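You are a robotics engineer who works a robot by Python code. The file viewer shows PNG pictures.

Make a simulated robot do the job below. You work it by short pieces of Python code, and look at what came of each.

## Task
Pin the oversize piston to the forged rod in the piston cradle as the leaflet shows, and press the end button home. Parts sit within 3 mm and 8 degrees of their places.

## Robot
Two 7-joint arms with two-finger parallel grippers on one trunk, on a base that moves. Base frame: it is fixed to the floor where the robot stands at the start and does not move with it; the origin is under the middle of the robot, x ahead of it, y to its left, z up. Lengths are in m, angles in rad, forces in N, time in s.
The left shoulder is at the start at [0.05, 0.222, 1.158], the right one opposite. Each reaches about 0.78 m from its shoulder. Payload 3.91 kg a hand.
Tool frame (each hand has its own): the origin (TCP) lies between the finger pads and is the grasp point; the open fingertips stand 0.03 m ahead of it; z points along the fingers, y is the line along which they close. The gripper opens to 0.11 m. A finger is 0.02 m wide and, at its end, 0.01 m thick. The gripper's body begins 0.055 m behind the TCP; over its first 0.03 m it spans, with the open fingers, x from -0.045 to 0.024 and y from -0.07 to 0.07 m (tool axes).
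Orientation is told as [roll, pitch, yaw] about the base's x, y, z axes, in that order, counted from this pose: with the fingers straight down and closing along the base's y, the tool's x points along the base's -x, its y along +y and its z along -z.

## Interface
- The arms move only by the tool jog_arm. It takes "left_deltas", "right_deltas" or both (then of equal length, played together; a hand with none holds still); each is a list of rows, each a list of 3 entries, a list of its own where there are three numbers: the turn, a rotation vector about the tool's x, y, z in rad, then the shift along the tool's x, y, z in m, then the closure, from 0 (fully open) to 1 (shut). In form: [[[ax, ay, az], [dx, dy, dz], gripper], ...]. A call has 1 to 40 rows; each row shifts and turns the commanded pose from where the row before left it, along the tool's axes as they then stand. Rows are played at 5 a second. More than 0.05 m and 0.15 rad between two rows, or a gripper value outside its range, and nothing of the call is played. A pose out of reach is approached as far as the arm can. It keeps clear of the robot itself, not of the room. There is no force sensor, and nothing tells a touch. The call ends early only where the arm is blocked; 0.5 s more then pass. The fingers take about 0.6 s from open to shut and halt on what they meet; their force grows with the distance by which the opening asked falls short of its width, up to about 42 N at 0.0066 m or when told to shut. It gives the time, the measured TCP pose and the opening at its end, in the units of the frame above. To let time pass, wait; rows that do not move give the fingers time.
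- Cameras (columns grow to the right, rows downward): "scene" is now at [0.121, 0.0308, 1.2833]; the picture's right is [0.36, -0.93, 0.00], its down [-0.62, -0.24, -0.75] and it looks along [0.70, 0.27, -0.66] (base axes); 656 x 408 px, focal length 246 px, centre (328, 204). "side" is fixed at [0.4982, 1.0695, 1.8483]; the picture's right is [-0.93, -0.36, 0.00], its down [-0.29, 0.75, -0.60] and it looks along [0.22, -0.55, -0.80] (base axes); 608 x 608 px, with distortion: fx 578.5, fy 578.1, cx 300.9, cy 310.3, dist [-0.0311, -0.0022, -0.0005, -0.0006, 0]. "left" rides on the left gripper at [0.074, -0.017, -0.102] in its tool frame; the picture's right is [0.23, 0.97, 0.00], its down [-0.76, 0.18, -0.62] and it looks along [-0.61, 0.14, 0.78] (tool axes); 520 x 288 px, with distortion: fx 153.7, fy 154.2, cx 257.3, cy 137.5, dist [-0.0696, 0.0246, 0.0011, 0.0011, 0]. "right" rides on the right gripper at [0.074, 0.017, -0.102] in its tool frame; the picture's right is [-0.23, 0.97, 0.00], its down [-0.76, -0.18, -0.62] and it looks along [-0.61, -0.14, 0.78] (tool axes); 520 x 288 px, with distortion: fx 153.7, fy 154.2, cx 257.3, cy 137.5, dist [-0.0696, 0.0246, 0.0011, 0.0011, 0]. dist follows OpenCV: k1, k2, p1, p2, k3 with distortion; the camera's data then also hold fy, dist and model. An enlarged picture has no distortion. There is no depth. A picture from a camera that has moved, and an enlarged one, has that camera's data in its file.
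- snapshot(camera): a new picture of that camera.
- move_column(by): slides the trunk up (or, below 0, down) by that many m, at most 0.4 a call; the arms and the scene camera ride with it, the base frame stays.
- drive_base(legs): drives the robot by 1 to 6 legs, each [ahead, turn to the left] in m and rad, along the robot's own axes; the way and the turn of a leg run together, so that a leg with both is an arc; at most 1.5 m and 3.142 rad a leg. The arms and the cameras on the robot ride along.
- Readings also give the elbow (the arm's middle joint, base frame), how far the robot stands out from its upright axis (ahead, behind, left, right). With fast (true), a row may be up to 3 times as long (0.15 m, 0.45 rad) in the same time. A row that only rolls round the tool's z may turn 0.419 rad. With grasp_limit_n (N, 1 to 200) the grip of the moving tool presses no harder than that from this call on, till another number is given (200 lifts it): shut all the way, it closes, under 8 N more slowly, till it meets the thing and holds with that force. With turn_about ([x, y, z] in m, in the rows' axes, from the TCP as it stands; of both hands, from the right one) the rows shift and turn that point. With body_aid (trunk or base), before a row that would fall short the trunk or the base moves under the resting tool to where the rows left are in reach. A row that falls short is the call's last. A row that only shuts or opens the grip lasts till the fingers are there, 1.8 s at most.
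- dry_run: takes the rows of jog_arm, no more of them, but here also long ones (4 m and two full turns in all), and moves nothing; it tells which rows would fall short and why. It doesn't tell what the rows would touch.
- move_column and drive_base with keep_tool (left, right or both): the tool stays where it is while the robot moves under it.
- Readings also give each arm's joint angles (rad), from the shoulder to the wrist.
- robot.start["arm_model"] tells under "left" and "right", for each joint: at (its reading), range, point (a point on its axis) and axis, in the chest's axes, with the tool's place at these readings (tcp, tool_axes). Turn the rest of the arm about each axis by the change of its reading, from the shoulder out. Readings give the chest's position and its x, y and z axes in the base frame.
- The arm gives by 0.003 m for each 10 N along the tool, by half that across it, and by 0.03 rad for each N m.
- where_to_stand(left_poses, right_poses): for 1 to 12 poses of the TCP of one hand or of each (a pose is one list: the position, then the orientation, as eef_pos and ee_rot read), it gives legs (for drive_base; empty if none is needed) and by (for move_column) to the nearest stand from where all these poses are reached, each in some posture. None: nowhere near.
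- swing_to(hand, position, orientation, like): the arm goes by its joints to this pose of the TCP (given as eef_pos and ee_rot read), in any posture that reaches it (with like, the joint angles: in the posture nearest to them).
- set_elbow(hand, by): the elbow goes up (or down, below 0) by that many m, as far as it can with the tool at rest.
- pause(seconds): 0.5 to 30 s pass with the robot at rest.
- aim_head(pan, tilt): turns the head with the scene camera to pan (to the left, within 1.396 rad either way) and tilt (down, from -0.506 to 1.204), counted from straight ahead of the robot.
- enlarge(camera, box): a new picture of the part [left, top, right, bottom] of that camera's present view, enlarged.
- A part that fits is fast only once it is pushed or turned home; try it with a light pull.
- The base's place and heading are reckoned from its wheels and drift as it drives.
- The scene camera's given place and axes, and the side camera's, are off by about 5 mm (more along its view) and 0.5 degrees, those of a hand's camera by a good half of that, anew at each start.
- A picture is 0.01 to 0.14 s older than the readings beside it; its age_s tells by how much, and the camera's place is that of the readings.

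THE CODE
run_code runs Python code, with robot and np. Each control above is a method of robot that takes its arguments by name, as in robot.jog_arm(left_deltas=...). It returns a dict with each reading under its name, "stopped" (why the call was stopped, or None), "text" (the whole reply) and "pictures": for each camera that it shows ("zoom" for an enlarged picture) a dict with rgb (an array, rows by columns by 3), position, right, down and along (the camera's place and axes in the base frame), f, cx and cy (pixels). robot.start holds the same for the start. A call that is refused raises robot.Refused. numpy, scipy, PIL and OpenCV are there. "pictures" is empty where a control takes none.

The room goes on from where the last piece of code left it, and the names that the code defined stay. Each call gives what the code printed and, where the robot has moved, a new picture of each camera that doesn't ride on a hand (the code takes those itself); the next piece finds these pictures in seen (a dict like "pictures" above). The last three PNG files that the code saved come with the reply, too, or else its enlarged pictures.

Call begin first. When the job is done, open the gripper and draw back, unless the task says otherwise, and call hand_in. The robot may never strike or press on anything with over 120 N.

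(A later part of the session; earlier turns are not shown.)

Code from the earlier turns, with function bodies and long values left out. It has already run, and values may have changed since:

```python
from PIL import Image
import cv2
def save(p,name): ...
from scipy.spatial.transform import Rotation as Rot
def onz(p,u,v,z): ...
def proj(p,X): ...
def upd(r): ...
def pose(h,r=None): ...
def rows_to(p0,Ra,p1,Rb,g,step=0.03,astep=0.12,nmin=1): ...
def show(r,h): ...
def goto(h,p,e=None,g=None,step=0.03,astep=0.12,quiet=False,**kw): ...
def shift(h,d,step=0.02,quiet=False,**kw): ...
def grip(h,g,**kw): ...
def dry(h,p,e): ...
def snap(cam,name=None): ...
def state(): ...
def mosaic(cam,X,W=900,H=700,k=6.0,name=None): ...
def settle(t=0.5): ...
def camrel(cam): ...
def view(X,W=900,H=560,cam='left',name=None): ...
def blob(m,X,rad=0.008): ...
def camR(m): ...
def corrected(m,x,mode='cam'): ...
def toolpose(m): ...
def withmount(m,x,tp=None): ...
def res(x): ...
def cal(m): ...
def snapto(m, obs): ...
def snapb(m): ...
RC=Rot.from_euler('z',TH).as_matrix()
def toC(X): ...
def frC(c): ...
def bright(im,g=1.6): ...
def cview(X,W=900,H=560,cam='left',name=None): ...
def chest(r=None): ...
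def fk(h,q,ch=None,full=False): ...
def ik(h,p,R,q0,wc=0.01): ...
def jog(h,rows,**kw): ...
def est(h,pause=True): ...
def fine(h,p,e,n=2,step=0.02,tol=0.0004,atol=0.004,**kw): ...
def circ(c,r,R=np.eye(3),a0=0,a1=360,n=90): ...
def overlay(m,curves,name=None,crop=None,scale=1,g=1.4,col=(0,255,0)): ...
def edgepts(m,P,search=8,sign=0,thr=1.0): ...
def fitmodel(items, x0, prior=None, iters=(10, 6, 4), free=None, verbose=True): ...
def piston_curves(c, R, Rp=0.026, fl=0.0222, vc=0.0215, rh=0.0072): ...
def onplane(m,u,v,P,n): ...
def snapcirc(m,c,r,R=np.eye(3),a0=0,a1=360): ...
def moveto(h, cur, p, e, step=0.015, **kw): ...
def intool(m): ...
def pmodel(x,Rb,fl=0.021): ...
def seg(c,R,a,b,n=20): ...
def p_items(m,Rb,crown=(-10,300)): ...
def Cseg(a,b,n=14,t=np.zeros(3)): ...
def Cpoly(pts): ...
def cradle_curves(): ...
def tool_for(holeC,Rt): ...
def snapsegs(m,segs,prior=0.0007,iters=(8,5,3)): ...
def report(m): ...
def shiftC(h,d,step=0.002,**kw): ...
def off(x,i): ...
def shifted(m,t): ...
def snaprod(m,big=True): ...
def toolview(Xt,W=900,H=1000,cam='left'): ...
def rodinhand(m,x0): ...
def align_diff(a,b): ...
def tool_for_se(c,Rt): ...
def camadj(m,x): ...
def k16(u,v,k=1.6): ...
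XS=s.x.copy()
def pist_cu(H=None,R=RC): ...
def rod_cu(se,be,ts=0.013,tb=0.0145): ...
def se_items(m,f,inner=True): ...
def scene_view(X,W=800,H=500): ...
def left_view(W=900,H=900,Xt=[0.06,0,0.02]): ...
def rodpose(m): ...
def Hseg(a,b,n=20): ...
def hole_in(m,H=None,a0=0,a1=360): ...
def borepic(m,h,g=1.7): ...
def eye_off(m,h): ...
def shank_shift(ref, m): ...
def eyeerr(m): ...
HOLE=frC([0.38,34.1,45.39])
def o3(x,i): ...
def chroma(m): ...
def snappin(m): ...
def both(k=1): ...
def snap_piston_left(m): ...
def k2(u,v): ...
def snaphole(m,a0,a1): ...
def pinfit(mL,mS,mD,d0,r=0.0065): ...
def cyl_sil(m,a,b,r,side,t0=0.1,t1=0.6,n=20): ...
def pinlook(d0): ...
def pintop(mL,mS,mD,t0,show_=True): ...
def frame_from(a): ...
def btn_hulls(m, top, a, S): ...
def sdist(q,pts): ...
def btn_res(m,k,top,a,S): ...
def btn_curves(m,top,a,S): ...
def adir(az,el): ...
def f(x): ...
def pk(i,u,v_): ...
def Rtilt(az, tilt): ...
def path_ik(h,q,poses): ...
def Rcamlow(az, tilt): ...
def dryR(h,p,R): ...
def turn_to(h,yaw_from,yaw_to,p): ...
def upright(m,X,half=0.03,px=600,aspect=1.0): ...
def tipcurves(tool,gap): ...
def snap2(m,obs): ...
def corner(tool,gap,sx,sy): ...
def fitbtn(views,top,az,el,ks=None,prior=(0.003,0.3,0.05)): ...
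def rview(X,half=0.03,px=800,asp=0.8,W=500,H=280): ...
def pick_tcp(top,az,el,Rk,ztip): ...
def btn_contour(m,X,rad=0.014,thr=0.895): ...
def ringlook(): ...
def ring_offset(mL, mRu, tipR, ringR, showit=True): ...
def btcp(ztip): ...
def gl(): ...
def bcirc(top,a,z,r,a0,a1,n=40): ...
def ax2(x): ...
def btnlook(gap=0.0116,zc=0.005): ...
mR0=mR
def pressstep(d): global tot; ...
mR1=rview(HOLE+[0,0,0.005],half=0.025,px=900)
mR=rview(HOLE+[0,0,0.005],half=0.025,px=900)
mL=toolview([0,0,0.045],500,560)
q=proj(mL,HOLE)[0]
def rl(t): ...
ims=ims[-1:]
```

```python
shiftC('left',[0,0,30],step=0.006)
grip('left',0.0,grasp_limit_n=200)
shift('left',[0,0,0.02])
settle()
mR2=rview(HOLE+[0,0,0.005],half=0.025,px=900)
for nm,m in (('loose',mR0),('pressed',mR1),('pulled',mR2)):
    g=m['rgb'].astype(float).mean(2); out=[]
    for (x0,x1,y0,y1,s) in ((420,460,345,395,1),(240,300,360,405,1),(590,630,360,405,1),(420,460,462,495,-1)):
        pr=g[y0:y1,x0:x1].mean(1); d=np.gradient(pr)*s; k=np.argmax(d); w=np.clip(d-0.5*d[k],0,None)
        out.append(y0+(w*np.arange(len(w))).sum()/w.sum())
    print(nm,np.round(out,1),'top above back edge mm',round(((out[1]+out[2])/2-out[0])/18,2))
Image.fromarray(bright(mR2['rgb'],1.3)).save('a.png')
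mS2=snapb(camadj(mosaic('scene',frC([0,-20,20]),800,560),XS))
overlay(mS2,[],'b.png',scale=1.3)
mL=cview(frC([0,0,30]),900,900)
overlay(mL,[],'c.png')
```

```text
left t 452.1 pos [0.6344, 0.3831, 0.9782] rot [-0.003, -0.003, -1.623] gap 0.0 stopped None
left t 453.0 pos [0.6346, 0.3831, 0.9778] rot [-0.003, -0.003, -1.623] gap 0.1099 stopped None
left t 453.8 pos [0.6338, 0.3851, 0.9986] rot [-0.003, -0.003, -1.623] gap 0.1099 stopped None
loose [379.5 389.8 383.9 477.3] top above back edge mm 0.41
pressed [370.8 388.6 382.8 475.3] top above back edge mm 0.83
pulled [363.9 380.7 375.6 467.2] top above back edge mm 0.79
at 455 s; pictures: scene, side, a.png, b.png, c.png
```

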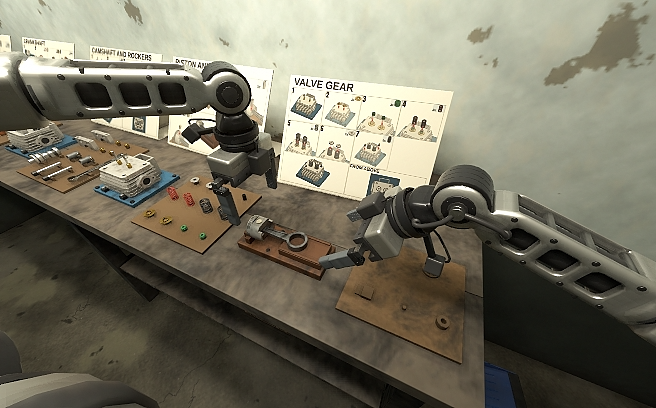

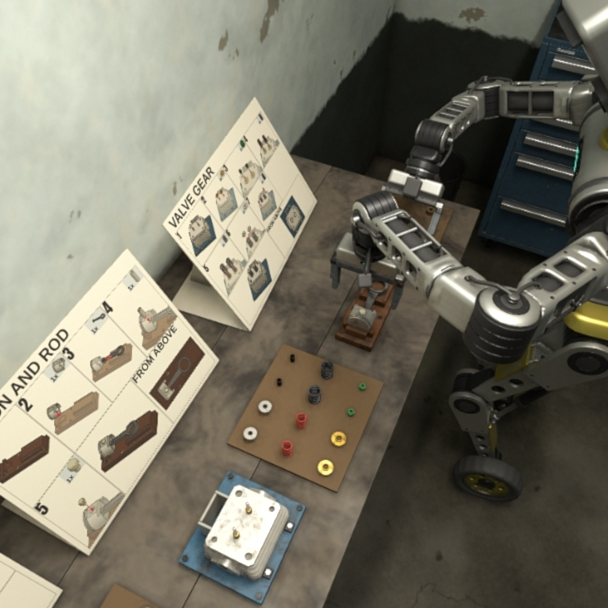

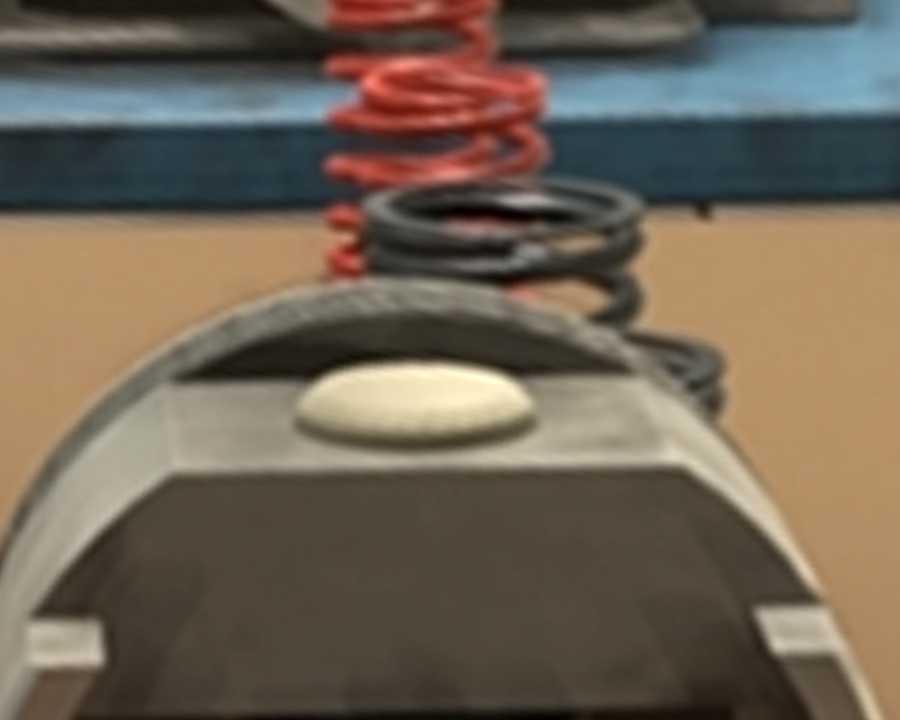

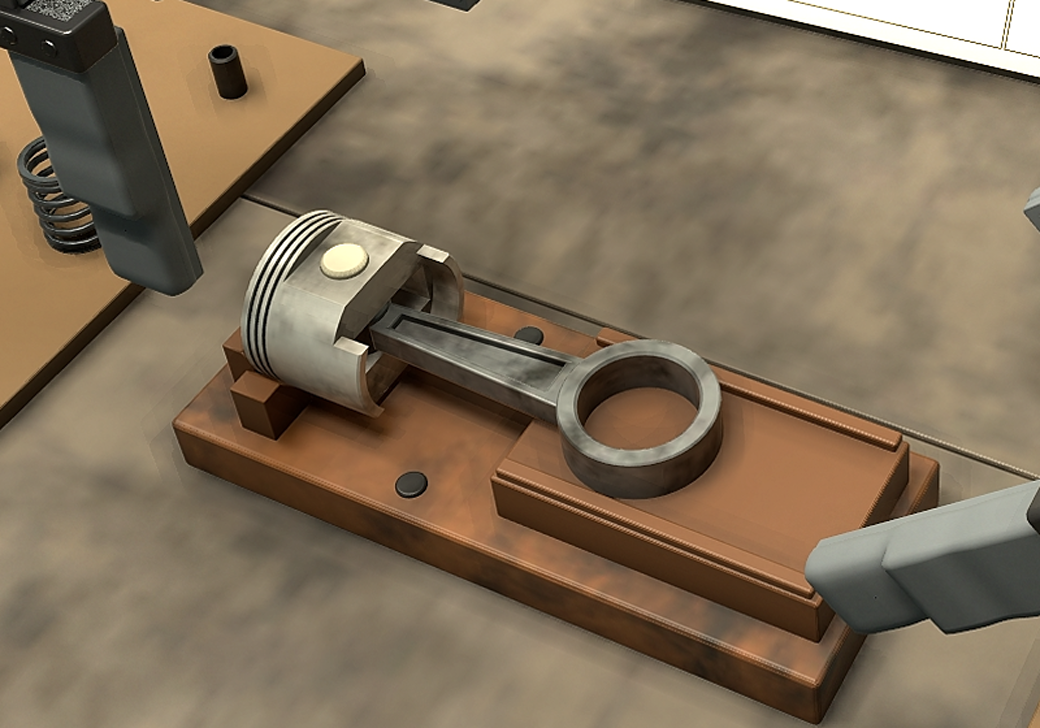

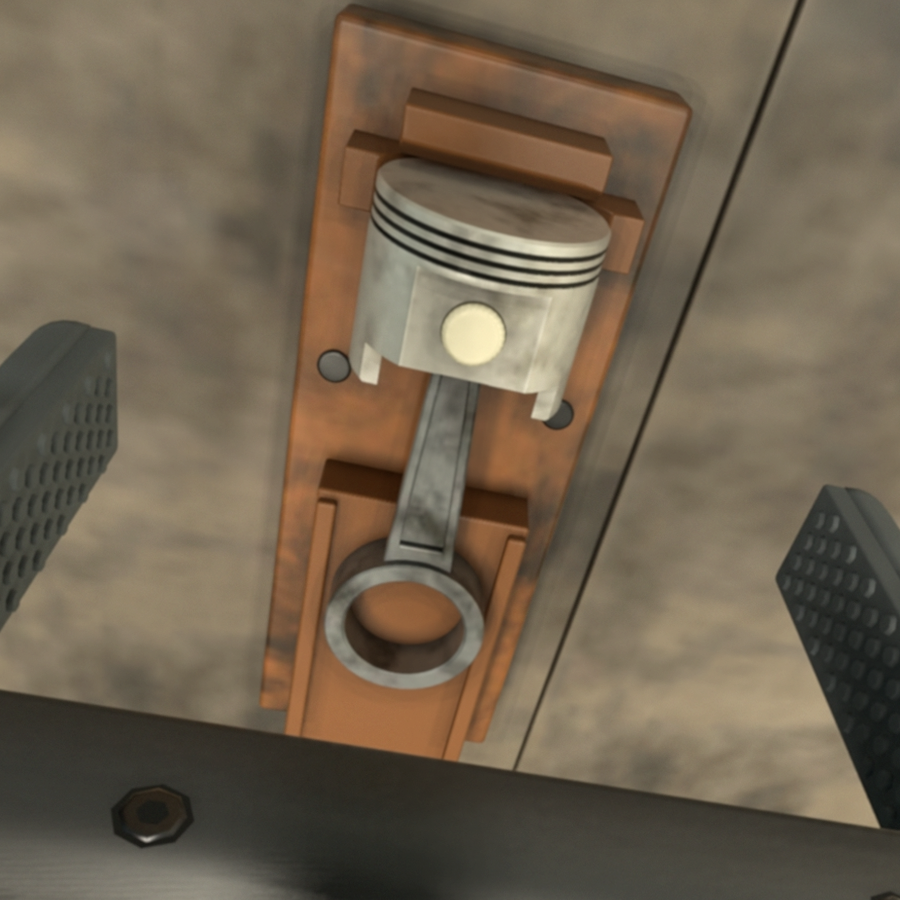

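```python
mLs=snapb(mL)
Rv=RC[:,[0,2,1]]
def Rz(a): return Rot.from_rotvec([0,0,a]).as_matrix()
def HH(x): return HOLE+RC@[x[0],x[1],0]
def RR(x): return RC@Rz(x[2]*30)
its=[]
for m,(a0,a1) in ((mLs,(20,160)),(mS2,(70,190))):
    its.append((m,lambda x,a0=a0,a1=a1:circ(HH(x)+RR(x)@[0,0.0209,-0.0209],0.0242,RR(x)[:,[0,2,1]],a0,a1)))
    its.append((m,lambda x:np.array([HH(x)+RR(x)@[u,-0.010,0] for u in np.linspace(-0.012,0.012,20)])))
its.append((mLs,lambda x:circ(HH(x),0.00663,RC,30,150,30)))
its.append((mS2,lambda x:circ(HH(x),0.00663,RC,170,290,30)))
x=fitmodel(its,[-0.001,0,0],iters=(6,4,2))
print('hole in cradle mm',toC(HH(x)),'yaw deg',np.degrees(x[2]*30))
cu=[(c,(255,0,0)) for c in pist_cu(HH(x),RR(x))]+[(circ(HH(x)+RR(x)@[0,0.0209,-0.0209],0.0242,RR(x)[:,[0,2,1]],0,180),(255,0,0))]+list(cradle_curves())
overlay(mLs,cu,'a.png',crop=[200,0,750,780],scale=1.5)
overlay(mS2,cu,'b.png',scale=1.4)
```

```text
fit [ 0.99 -0.17  0.94] med px 0.53 n 268
hole in cradle mm [ 1.3741 33.9272 45.39  ] yaw deg 1.6101442623315438
at 455 s; pictures: a.png, b.png
```

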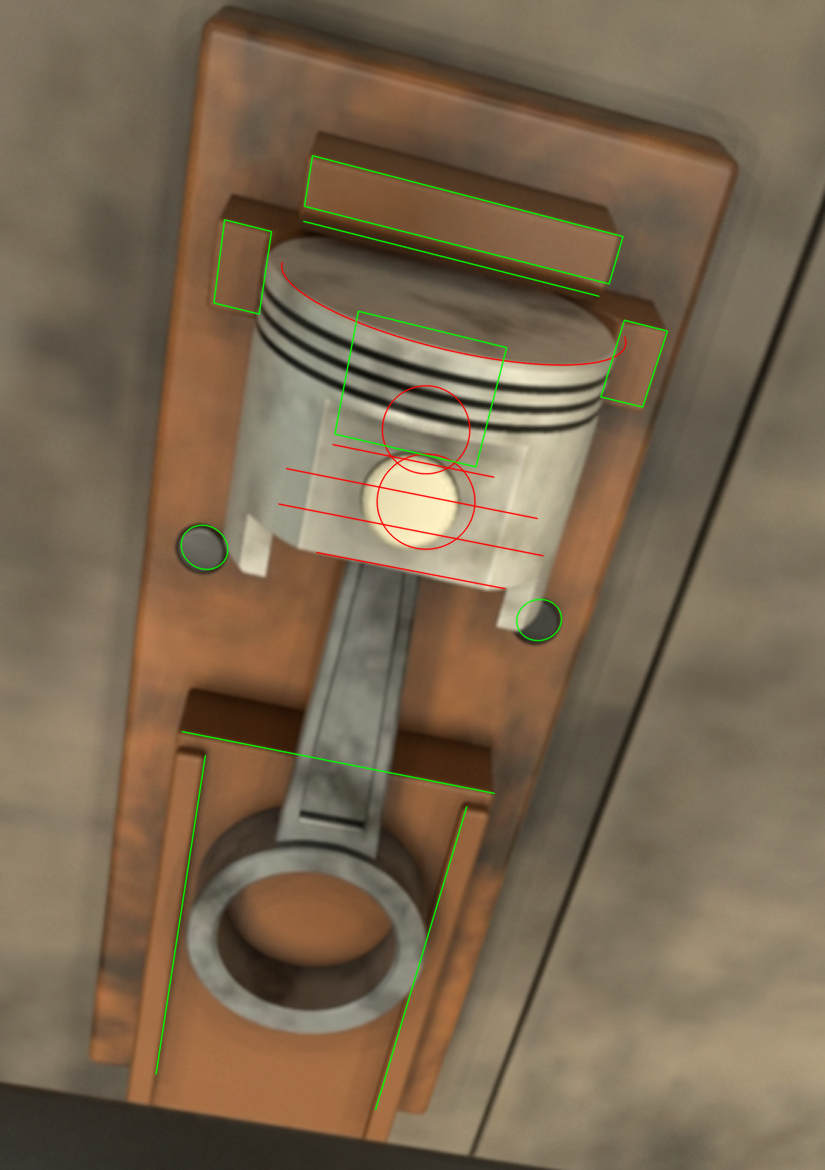

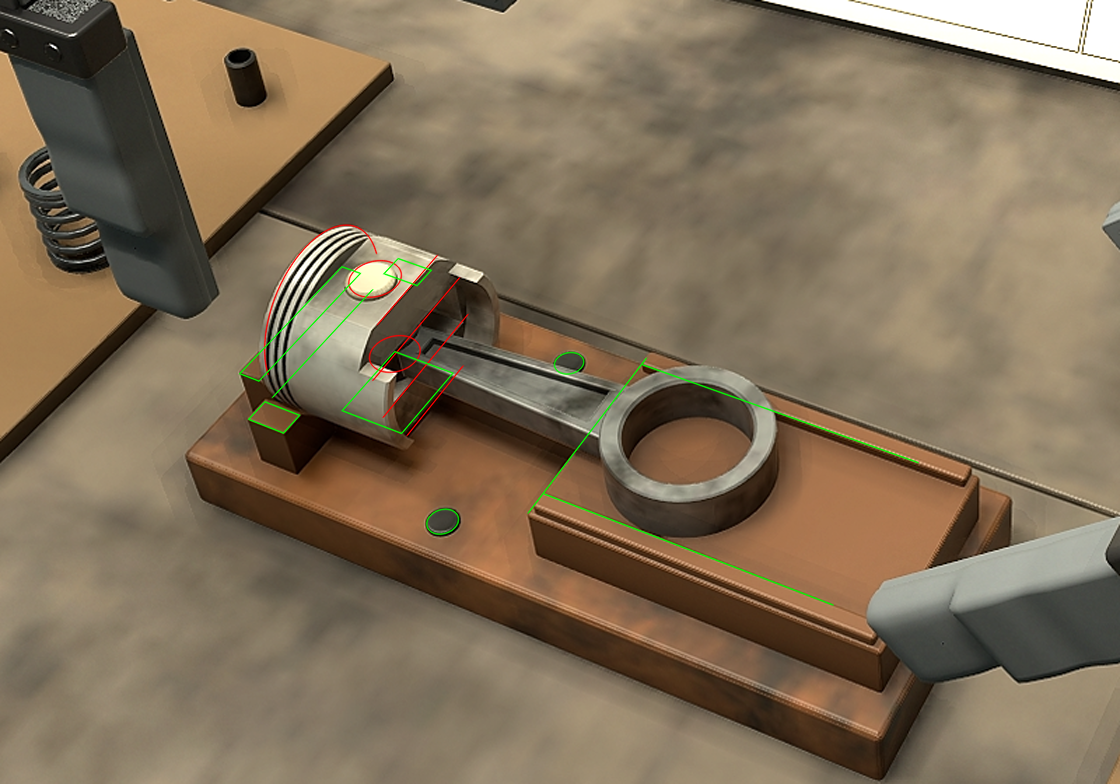

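```python
def btn_center(m):
    q=proj(m,HOLE)[0]; x0,y0=int(q[0])-60,int(q[1])-60
    c=m['rgb'][y0:y0+120,x0:x0+120].astype(float)
    msk=((c[...,0]-c[...,2]>38)&(c[...,1]>150)&(c[...,0]-c[...,1]<22)).astype(np.uint8)
    n,lab,st,ce=cv2.connectedComponentsWithStats(cv2.morphologyEx(msk,cv2.MORPH_OPEN,np.ones((3,3),np.uint8)))
    k=1+np.argmax(st[1:,4]); return ce[k]+[x0,y0],st[k]
for m in (mLs,mS2):
    c,st=btn_center(m); print(st,toC(onz(m,c[0],c[1],HOLE[2]+0.0016)))
# flat's front corners and rod big end in left view
uv=lambda a,b:(200+(a+0.5)/1.5-0.5,(b+0.5)/1.5-0.5)
P1=toC(onz(mLs,*uv(301,549),HOLE[2])); P2=toC(onz(mLs,*uv(489,590),HOLE[2])); print(P1,P2,'yaw',np.degrees(np.arctan2(P2[1]-P1[1],P2[0]-P1[0])))
print('big end',toC(onz(mLs,*uv(307,940),frC([0,0,30])[2])))
print(pose('right'))
```

```text
[  29   38   56   54 2290] [-0.3245 33.8087 46.99  ]
[ 43  47  33  22 541] [ 0.0452 34.0399 46.99  ]
[-13.9332  23.5121  45.39  ] [13.0123 23.5426 45.39  ] yaw 0.06497107285014278
big end [  0.2819 -57.8445  30.    ]
(array([0.6176, 0.1797, 0.9778]), array([[-0.0524, -0.9975,  0.0473],
       [-0.6997,  0.0705,  0.7109],
       [-0.7125,  0.0042, -0.7017]]))
at 455 s; pictures: none, as the robot has not moved
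```

```python
pR,RRr=pose('right'); pL,RL=pose('left')
print(dryR('right',pR+[0,-0.04,0.08],RRr))
print(dryR('right',pR+[-0.03,-0.18,0.12],RRr))
print(dryR('left',pL+[0,0,0.08],RL))
print(dryR('left',pL+[-0.12,0.03,0.12],RL))
```

```text
every row is in reach
True
every row is in reach
True
every row is in reach
True
every row is in reach
True
at 455 s; pictures: scene, side
```

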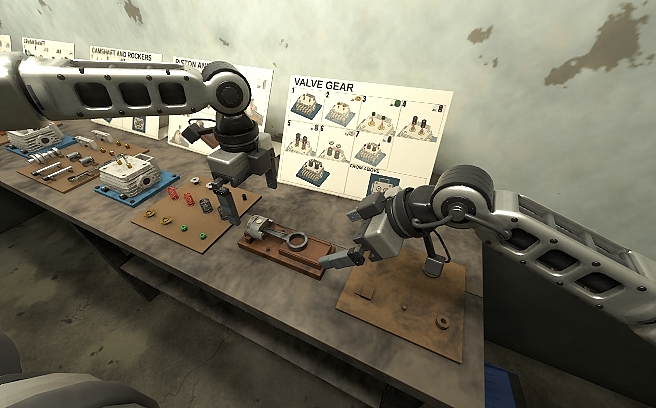

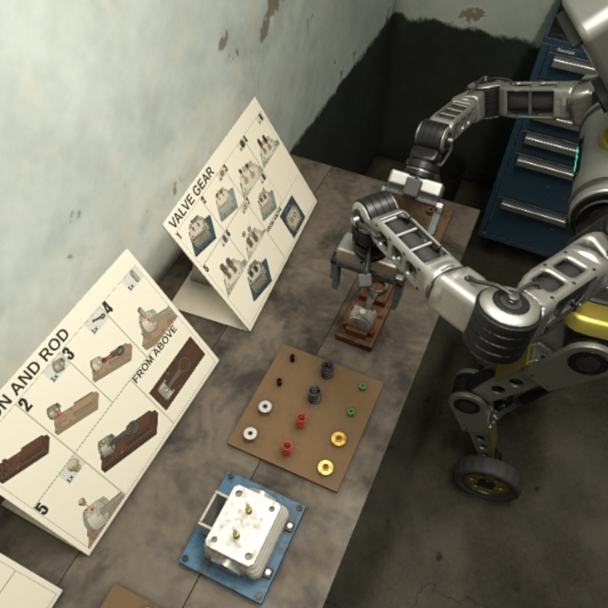

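```python
shift('left',[0,0,0.08],step=0.015)
shift('right',[0,-0.04,0.08],step=0.015)
shift('right',[-0.03,-0.14,0.04],step=0.02)
shift('left',[-0.10,0.06,0.04],step=0.02)
robot.pause(seconds=2)
mS3=snapb(camadj(mosaic('scene',frC([0,-20,20]),800,560),XS))
overlay(mS3,[],'a.png',scale=1.3)
z=robot.enlarge(camera='side',box=[200,180,500,480])['pictures']['zoom']; save(z,'b.png')
c,st=btn_center(mS3); print(toC(onz(mS3,c[0],c[1],HOLE[2]+0.0016)))
Image.fromarray(robot.start['pictures']['side']['rgb']).save('c.png')
```

```text
left t 456.9 pos [0.6338, 0.3834, 1.0776] rot [-0.003, -0.003, -1.623] gap 0.1099 stopped None
right t 458.5 pos [0.6164, 0.1409, 1.0563] rot [0.006, -0.793, 1.496] gap 0.1104 stopped None
right t 460.6 pos [0.5871, -0.0015, 1.099] rot [0.006, -0.793, 1.496] gap 0.1104 stopped None
left t 462.5 pos [0.5352, 0.4448, 1.1176] rot [-0.001, -0.003, -1.623] gap 0.1099 stopped None
[-0.6847 33.4352 46.99  ]
at 464 s; pictures: scene, side, a.png, b.png, c.png
```

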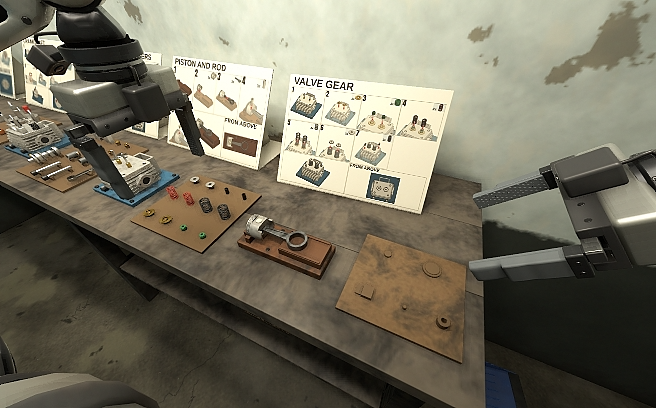

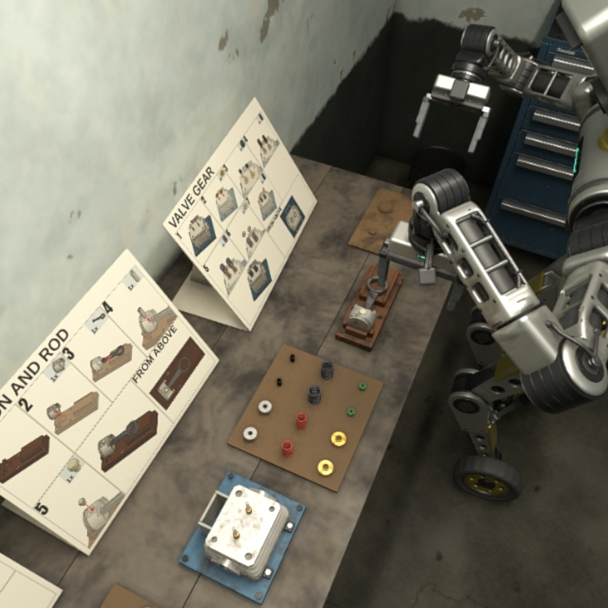

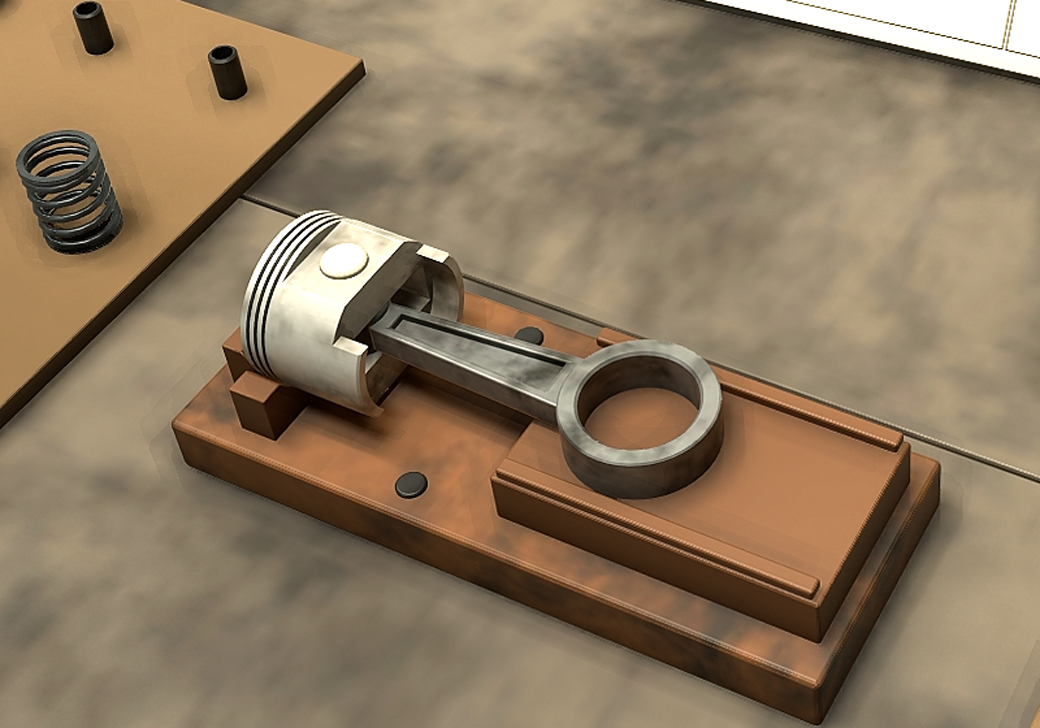

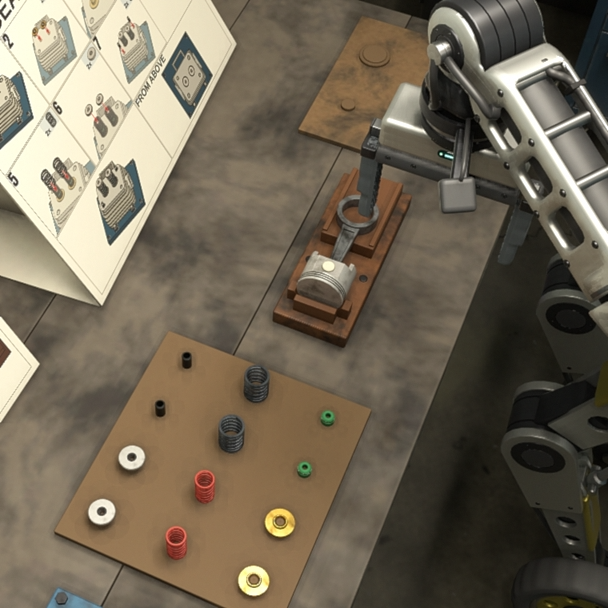

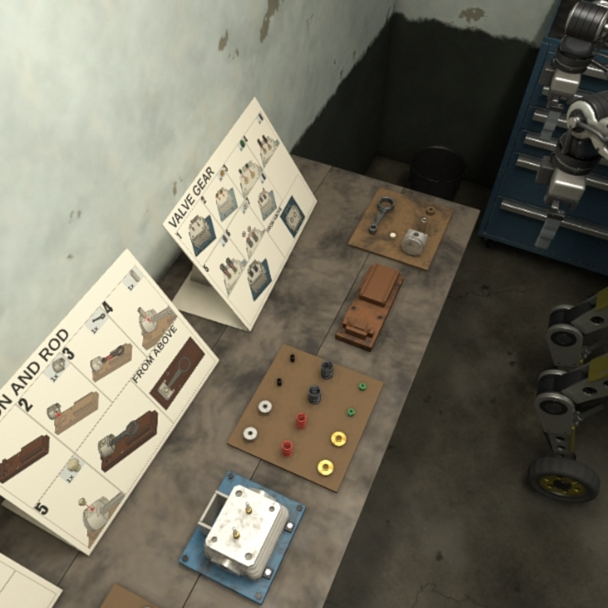

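Request:
hand_in()

```text
Handed in.
```

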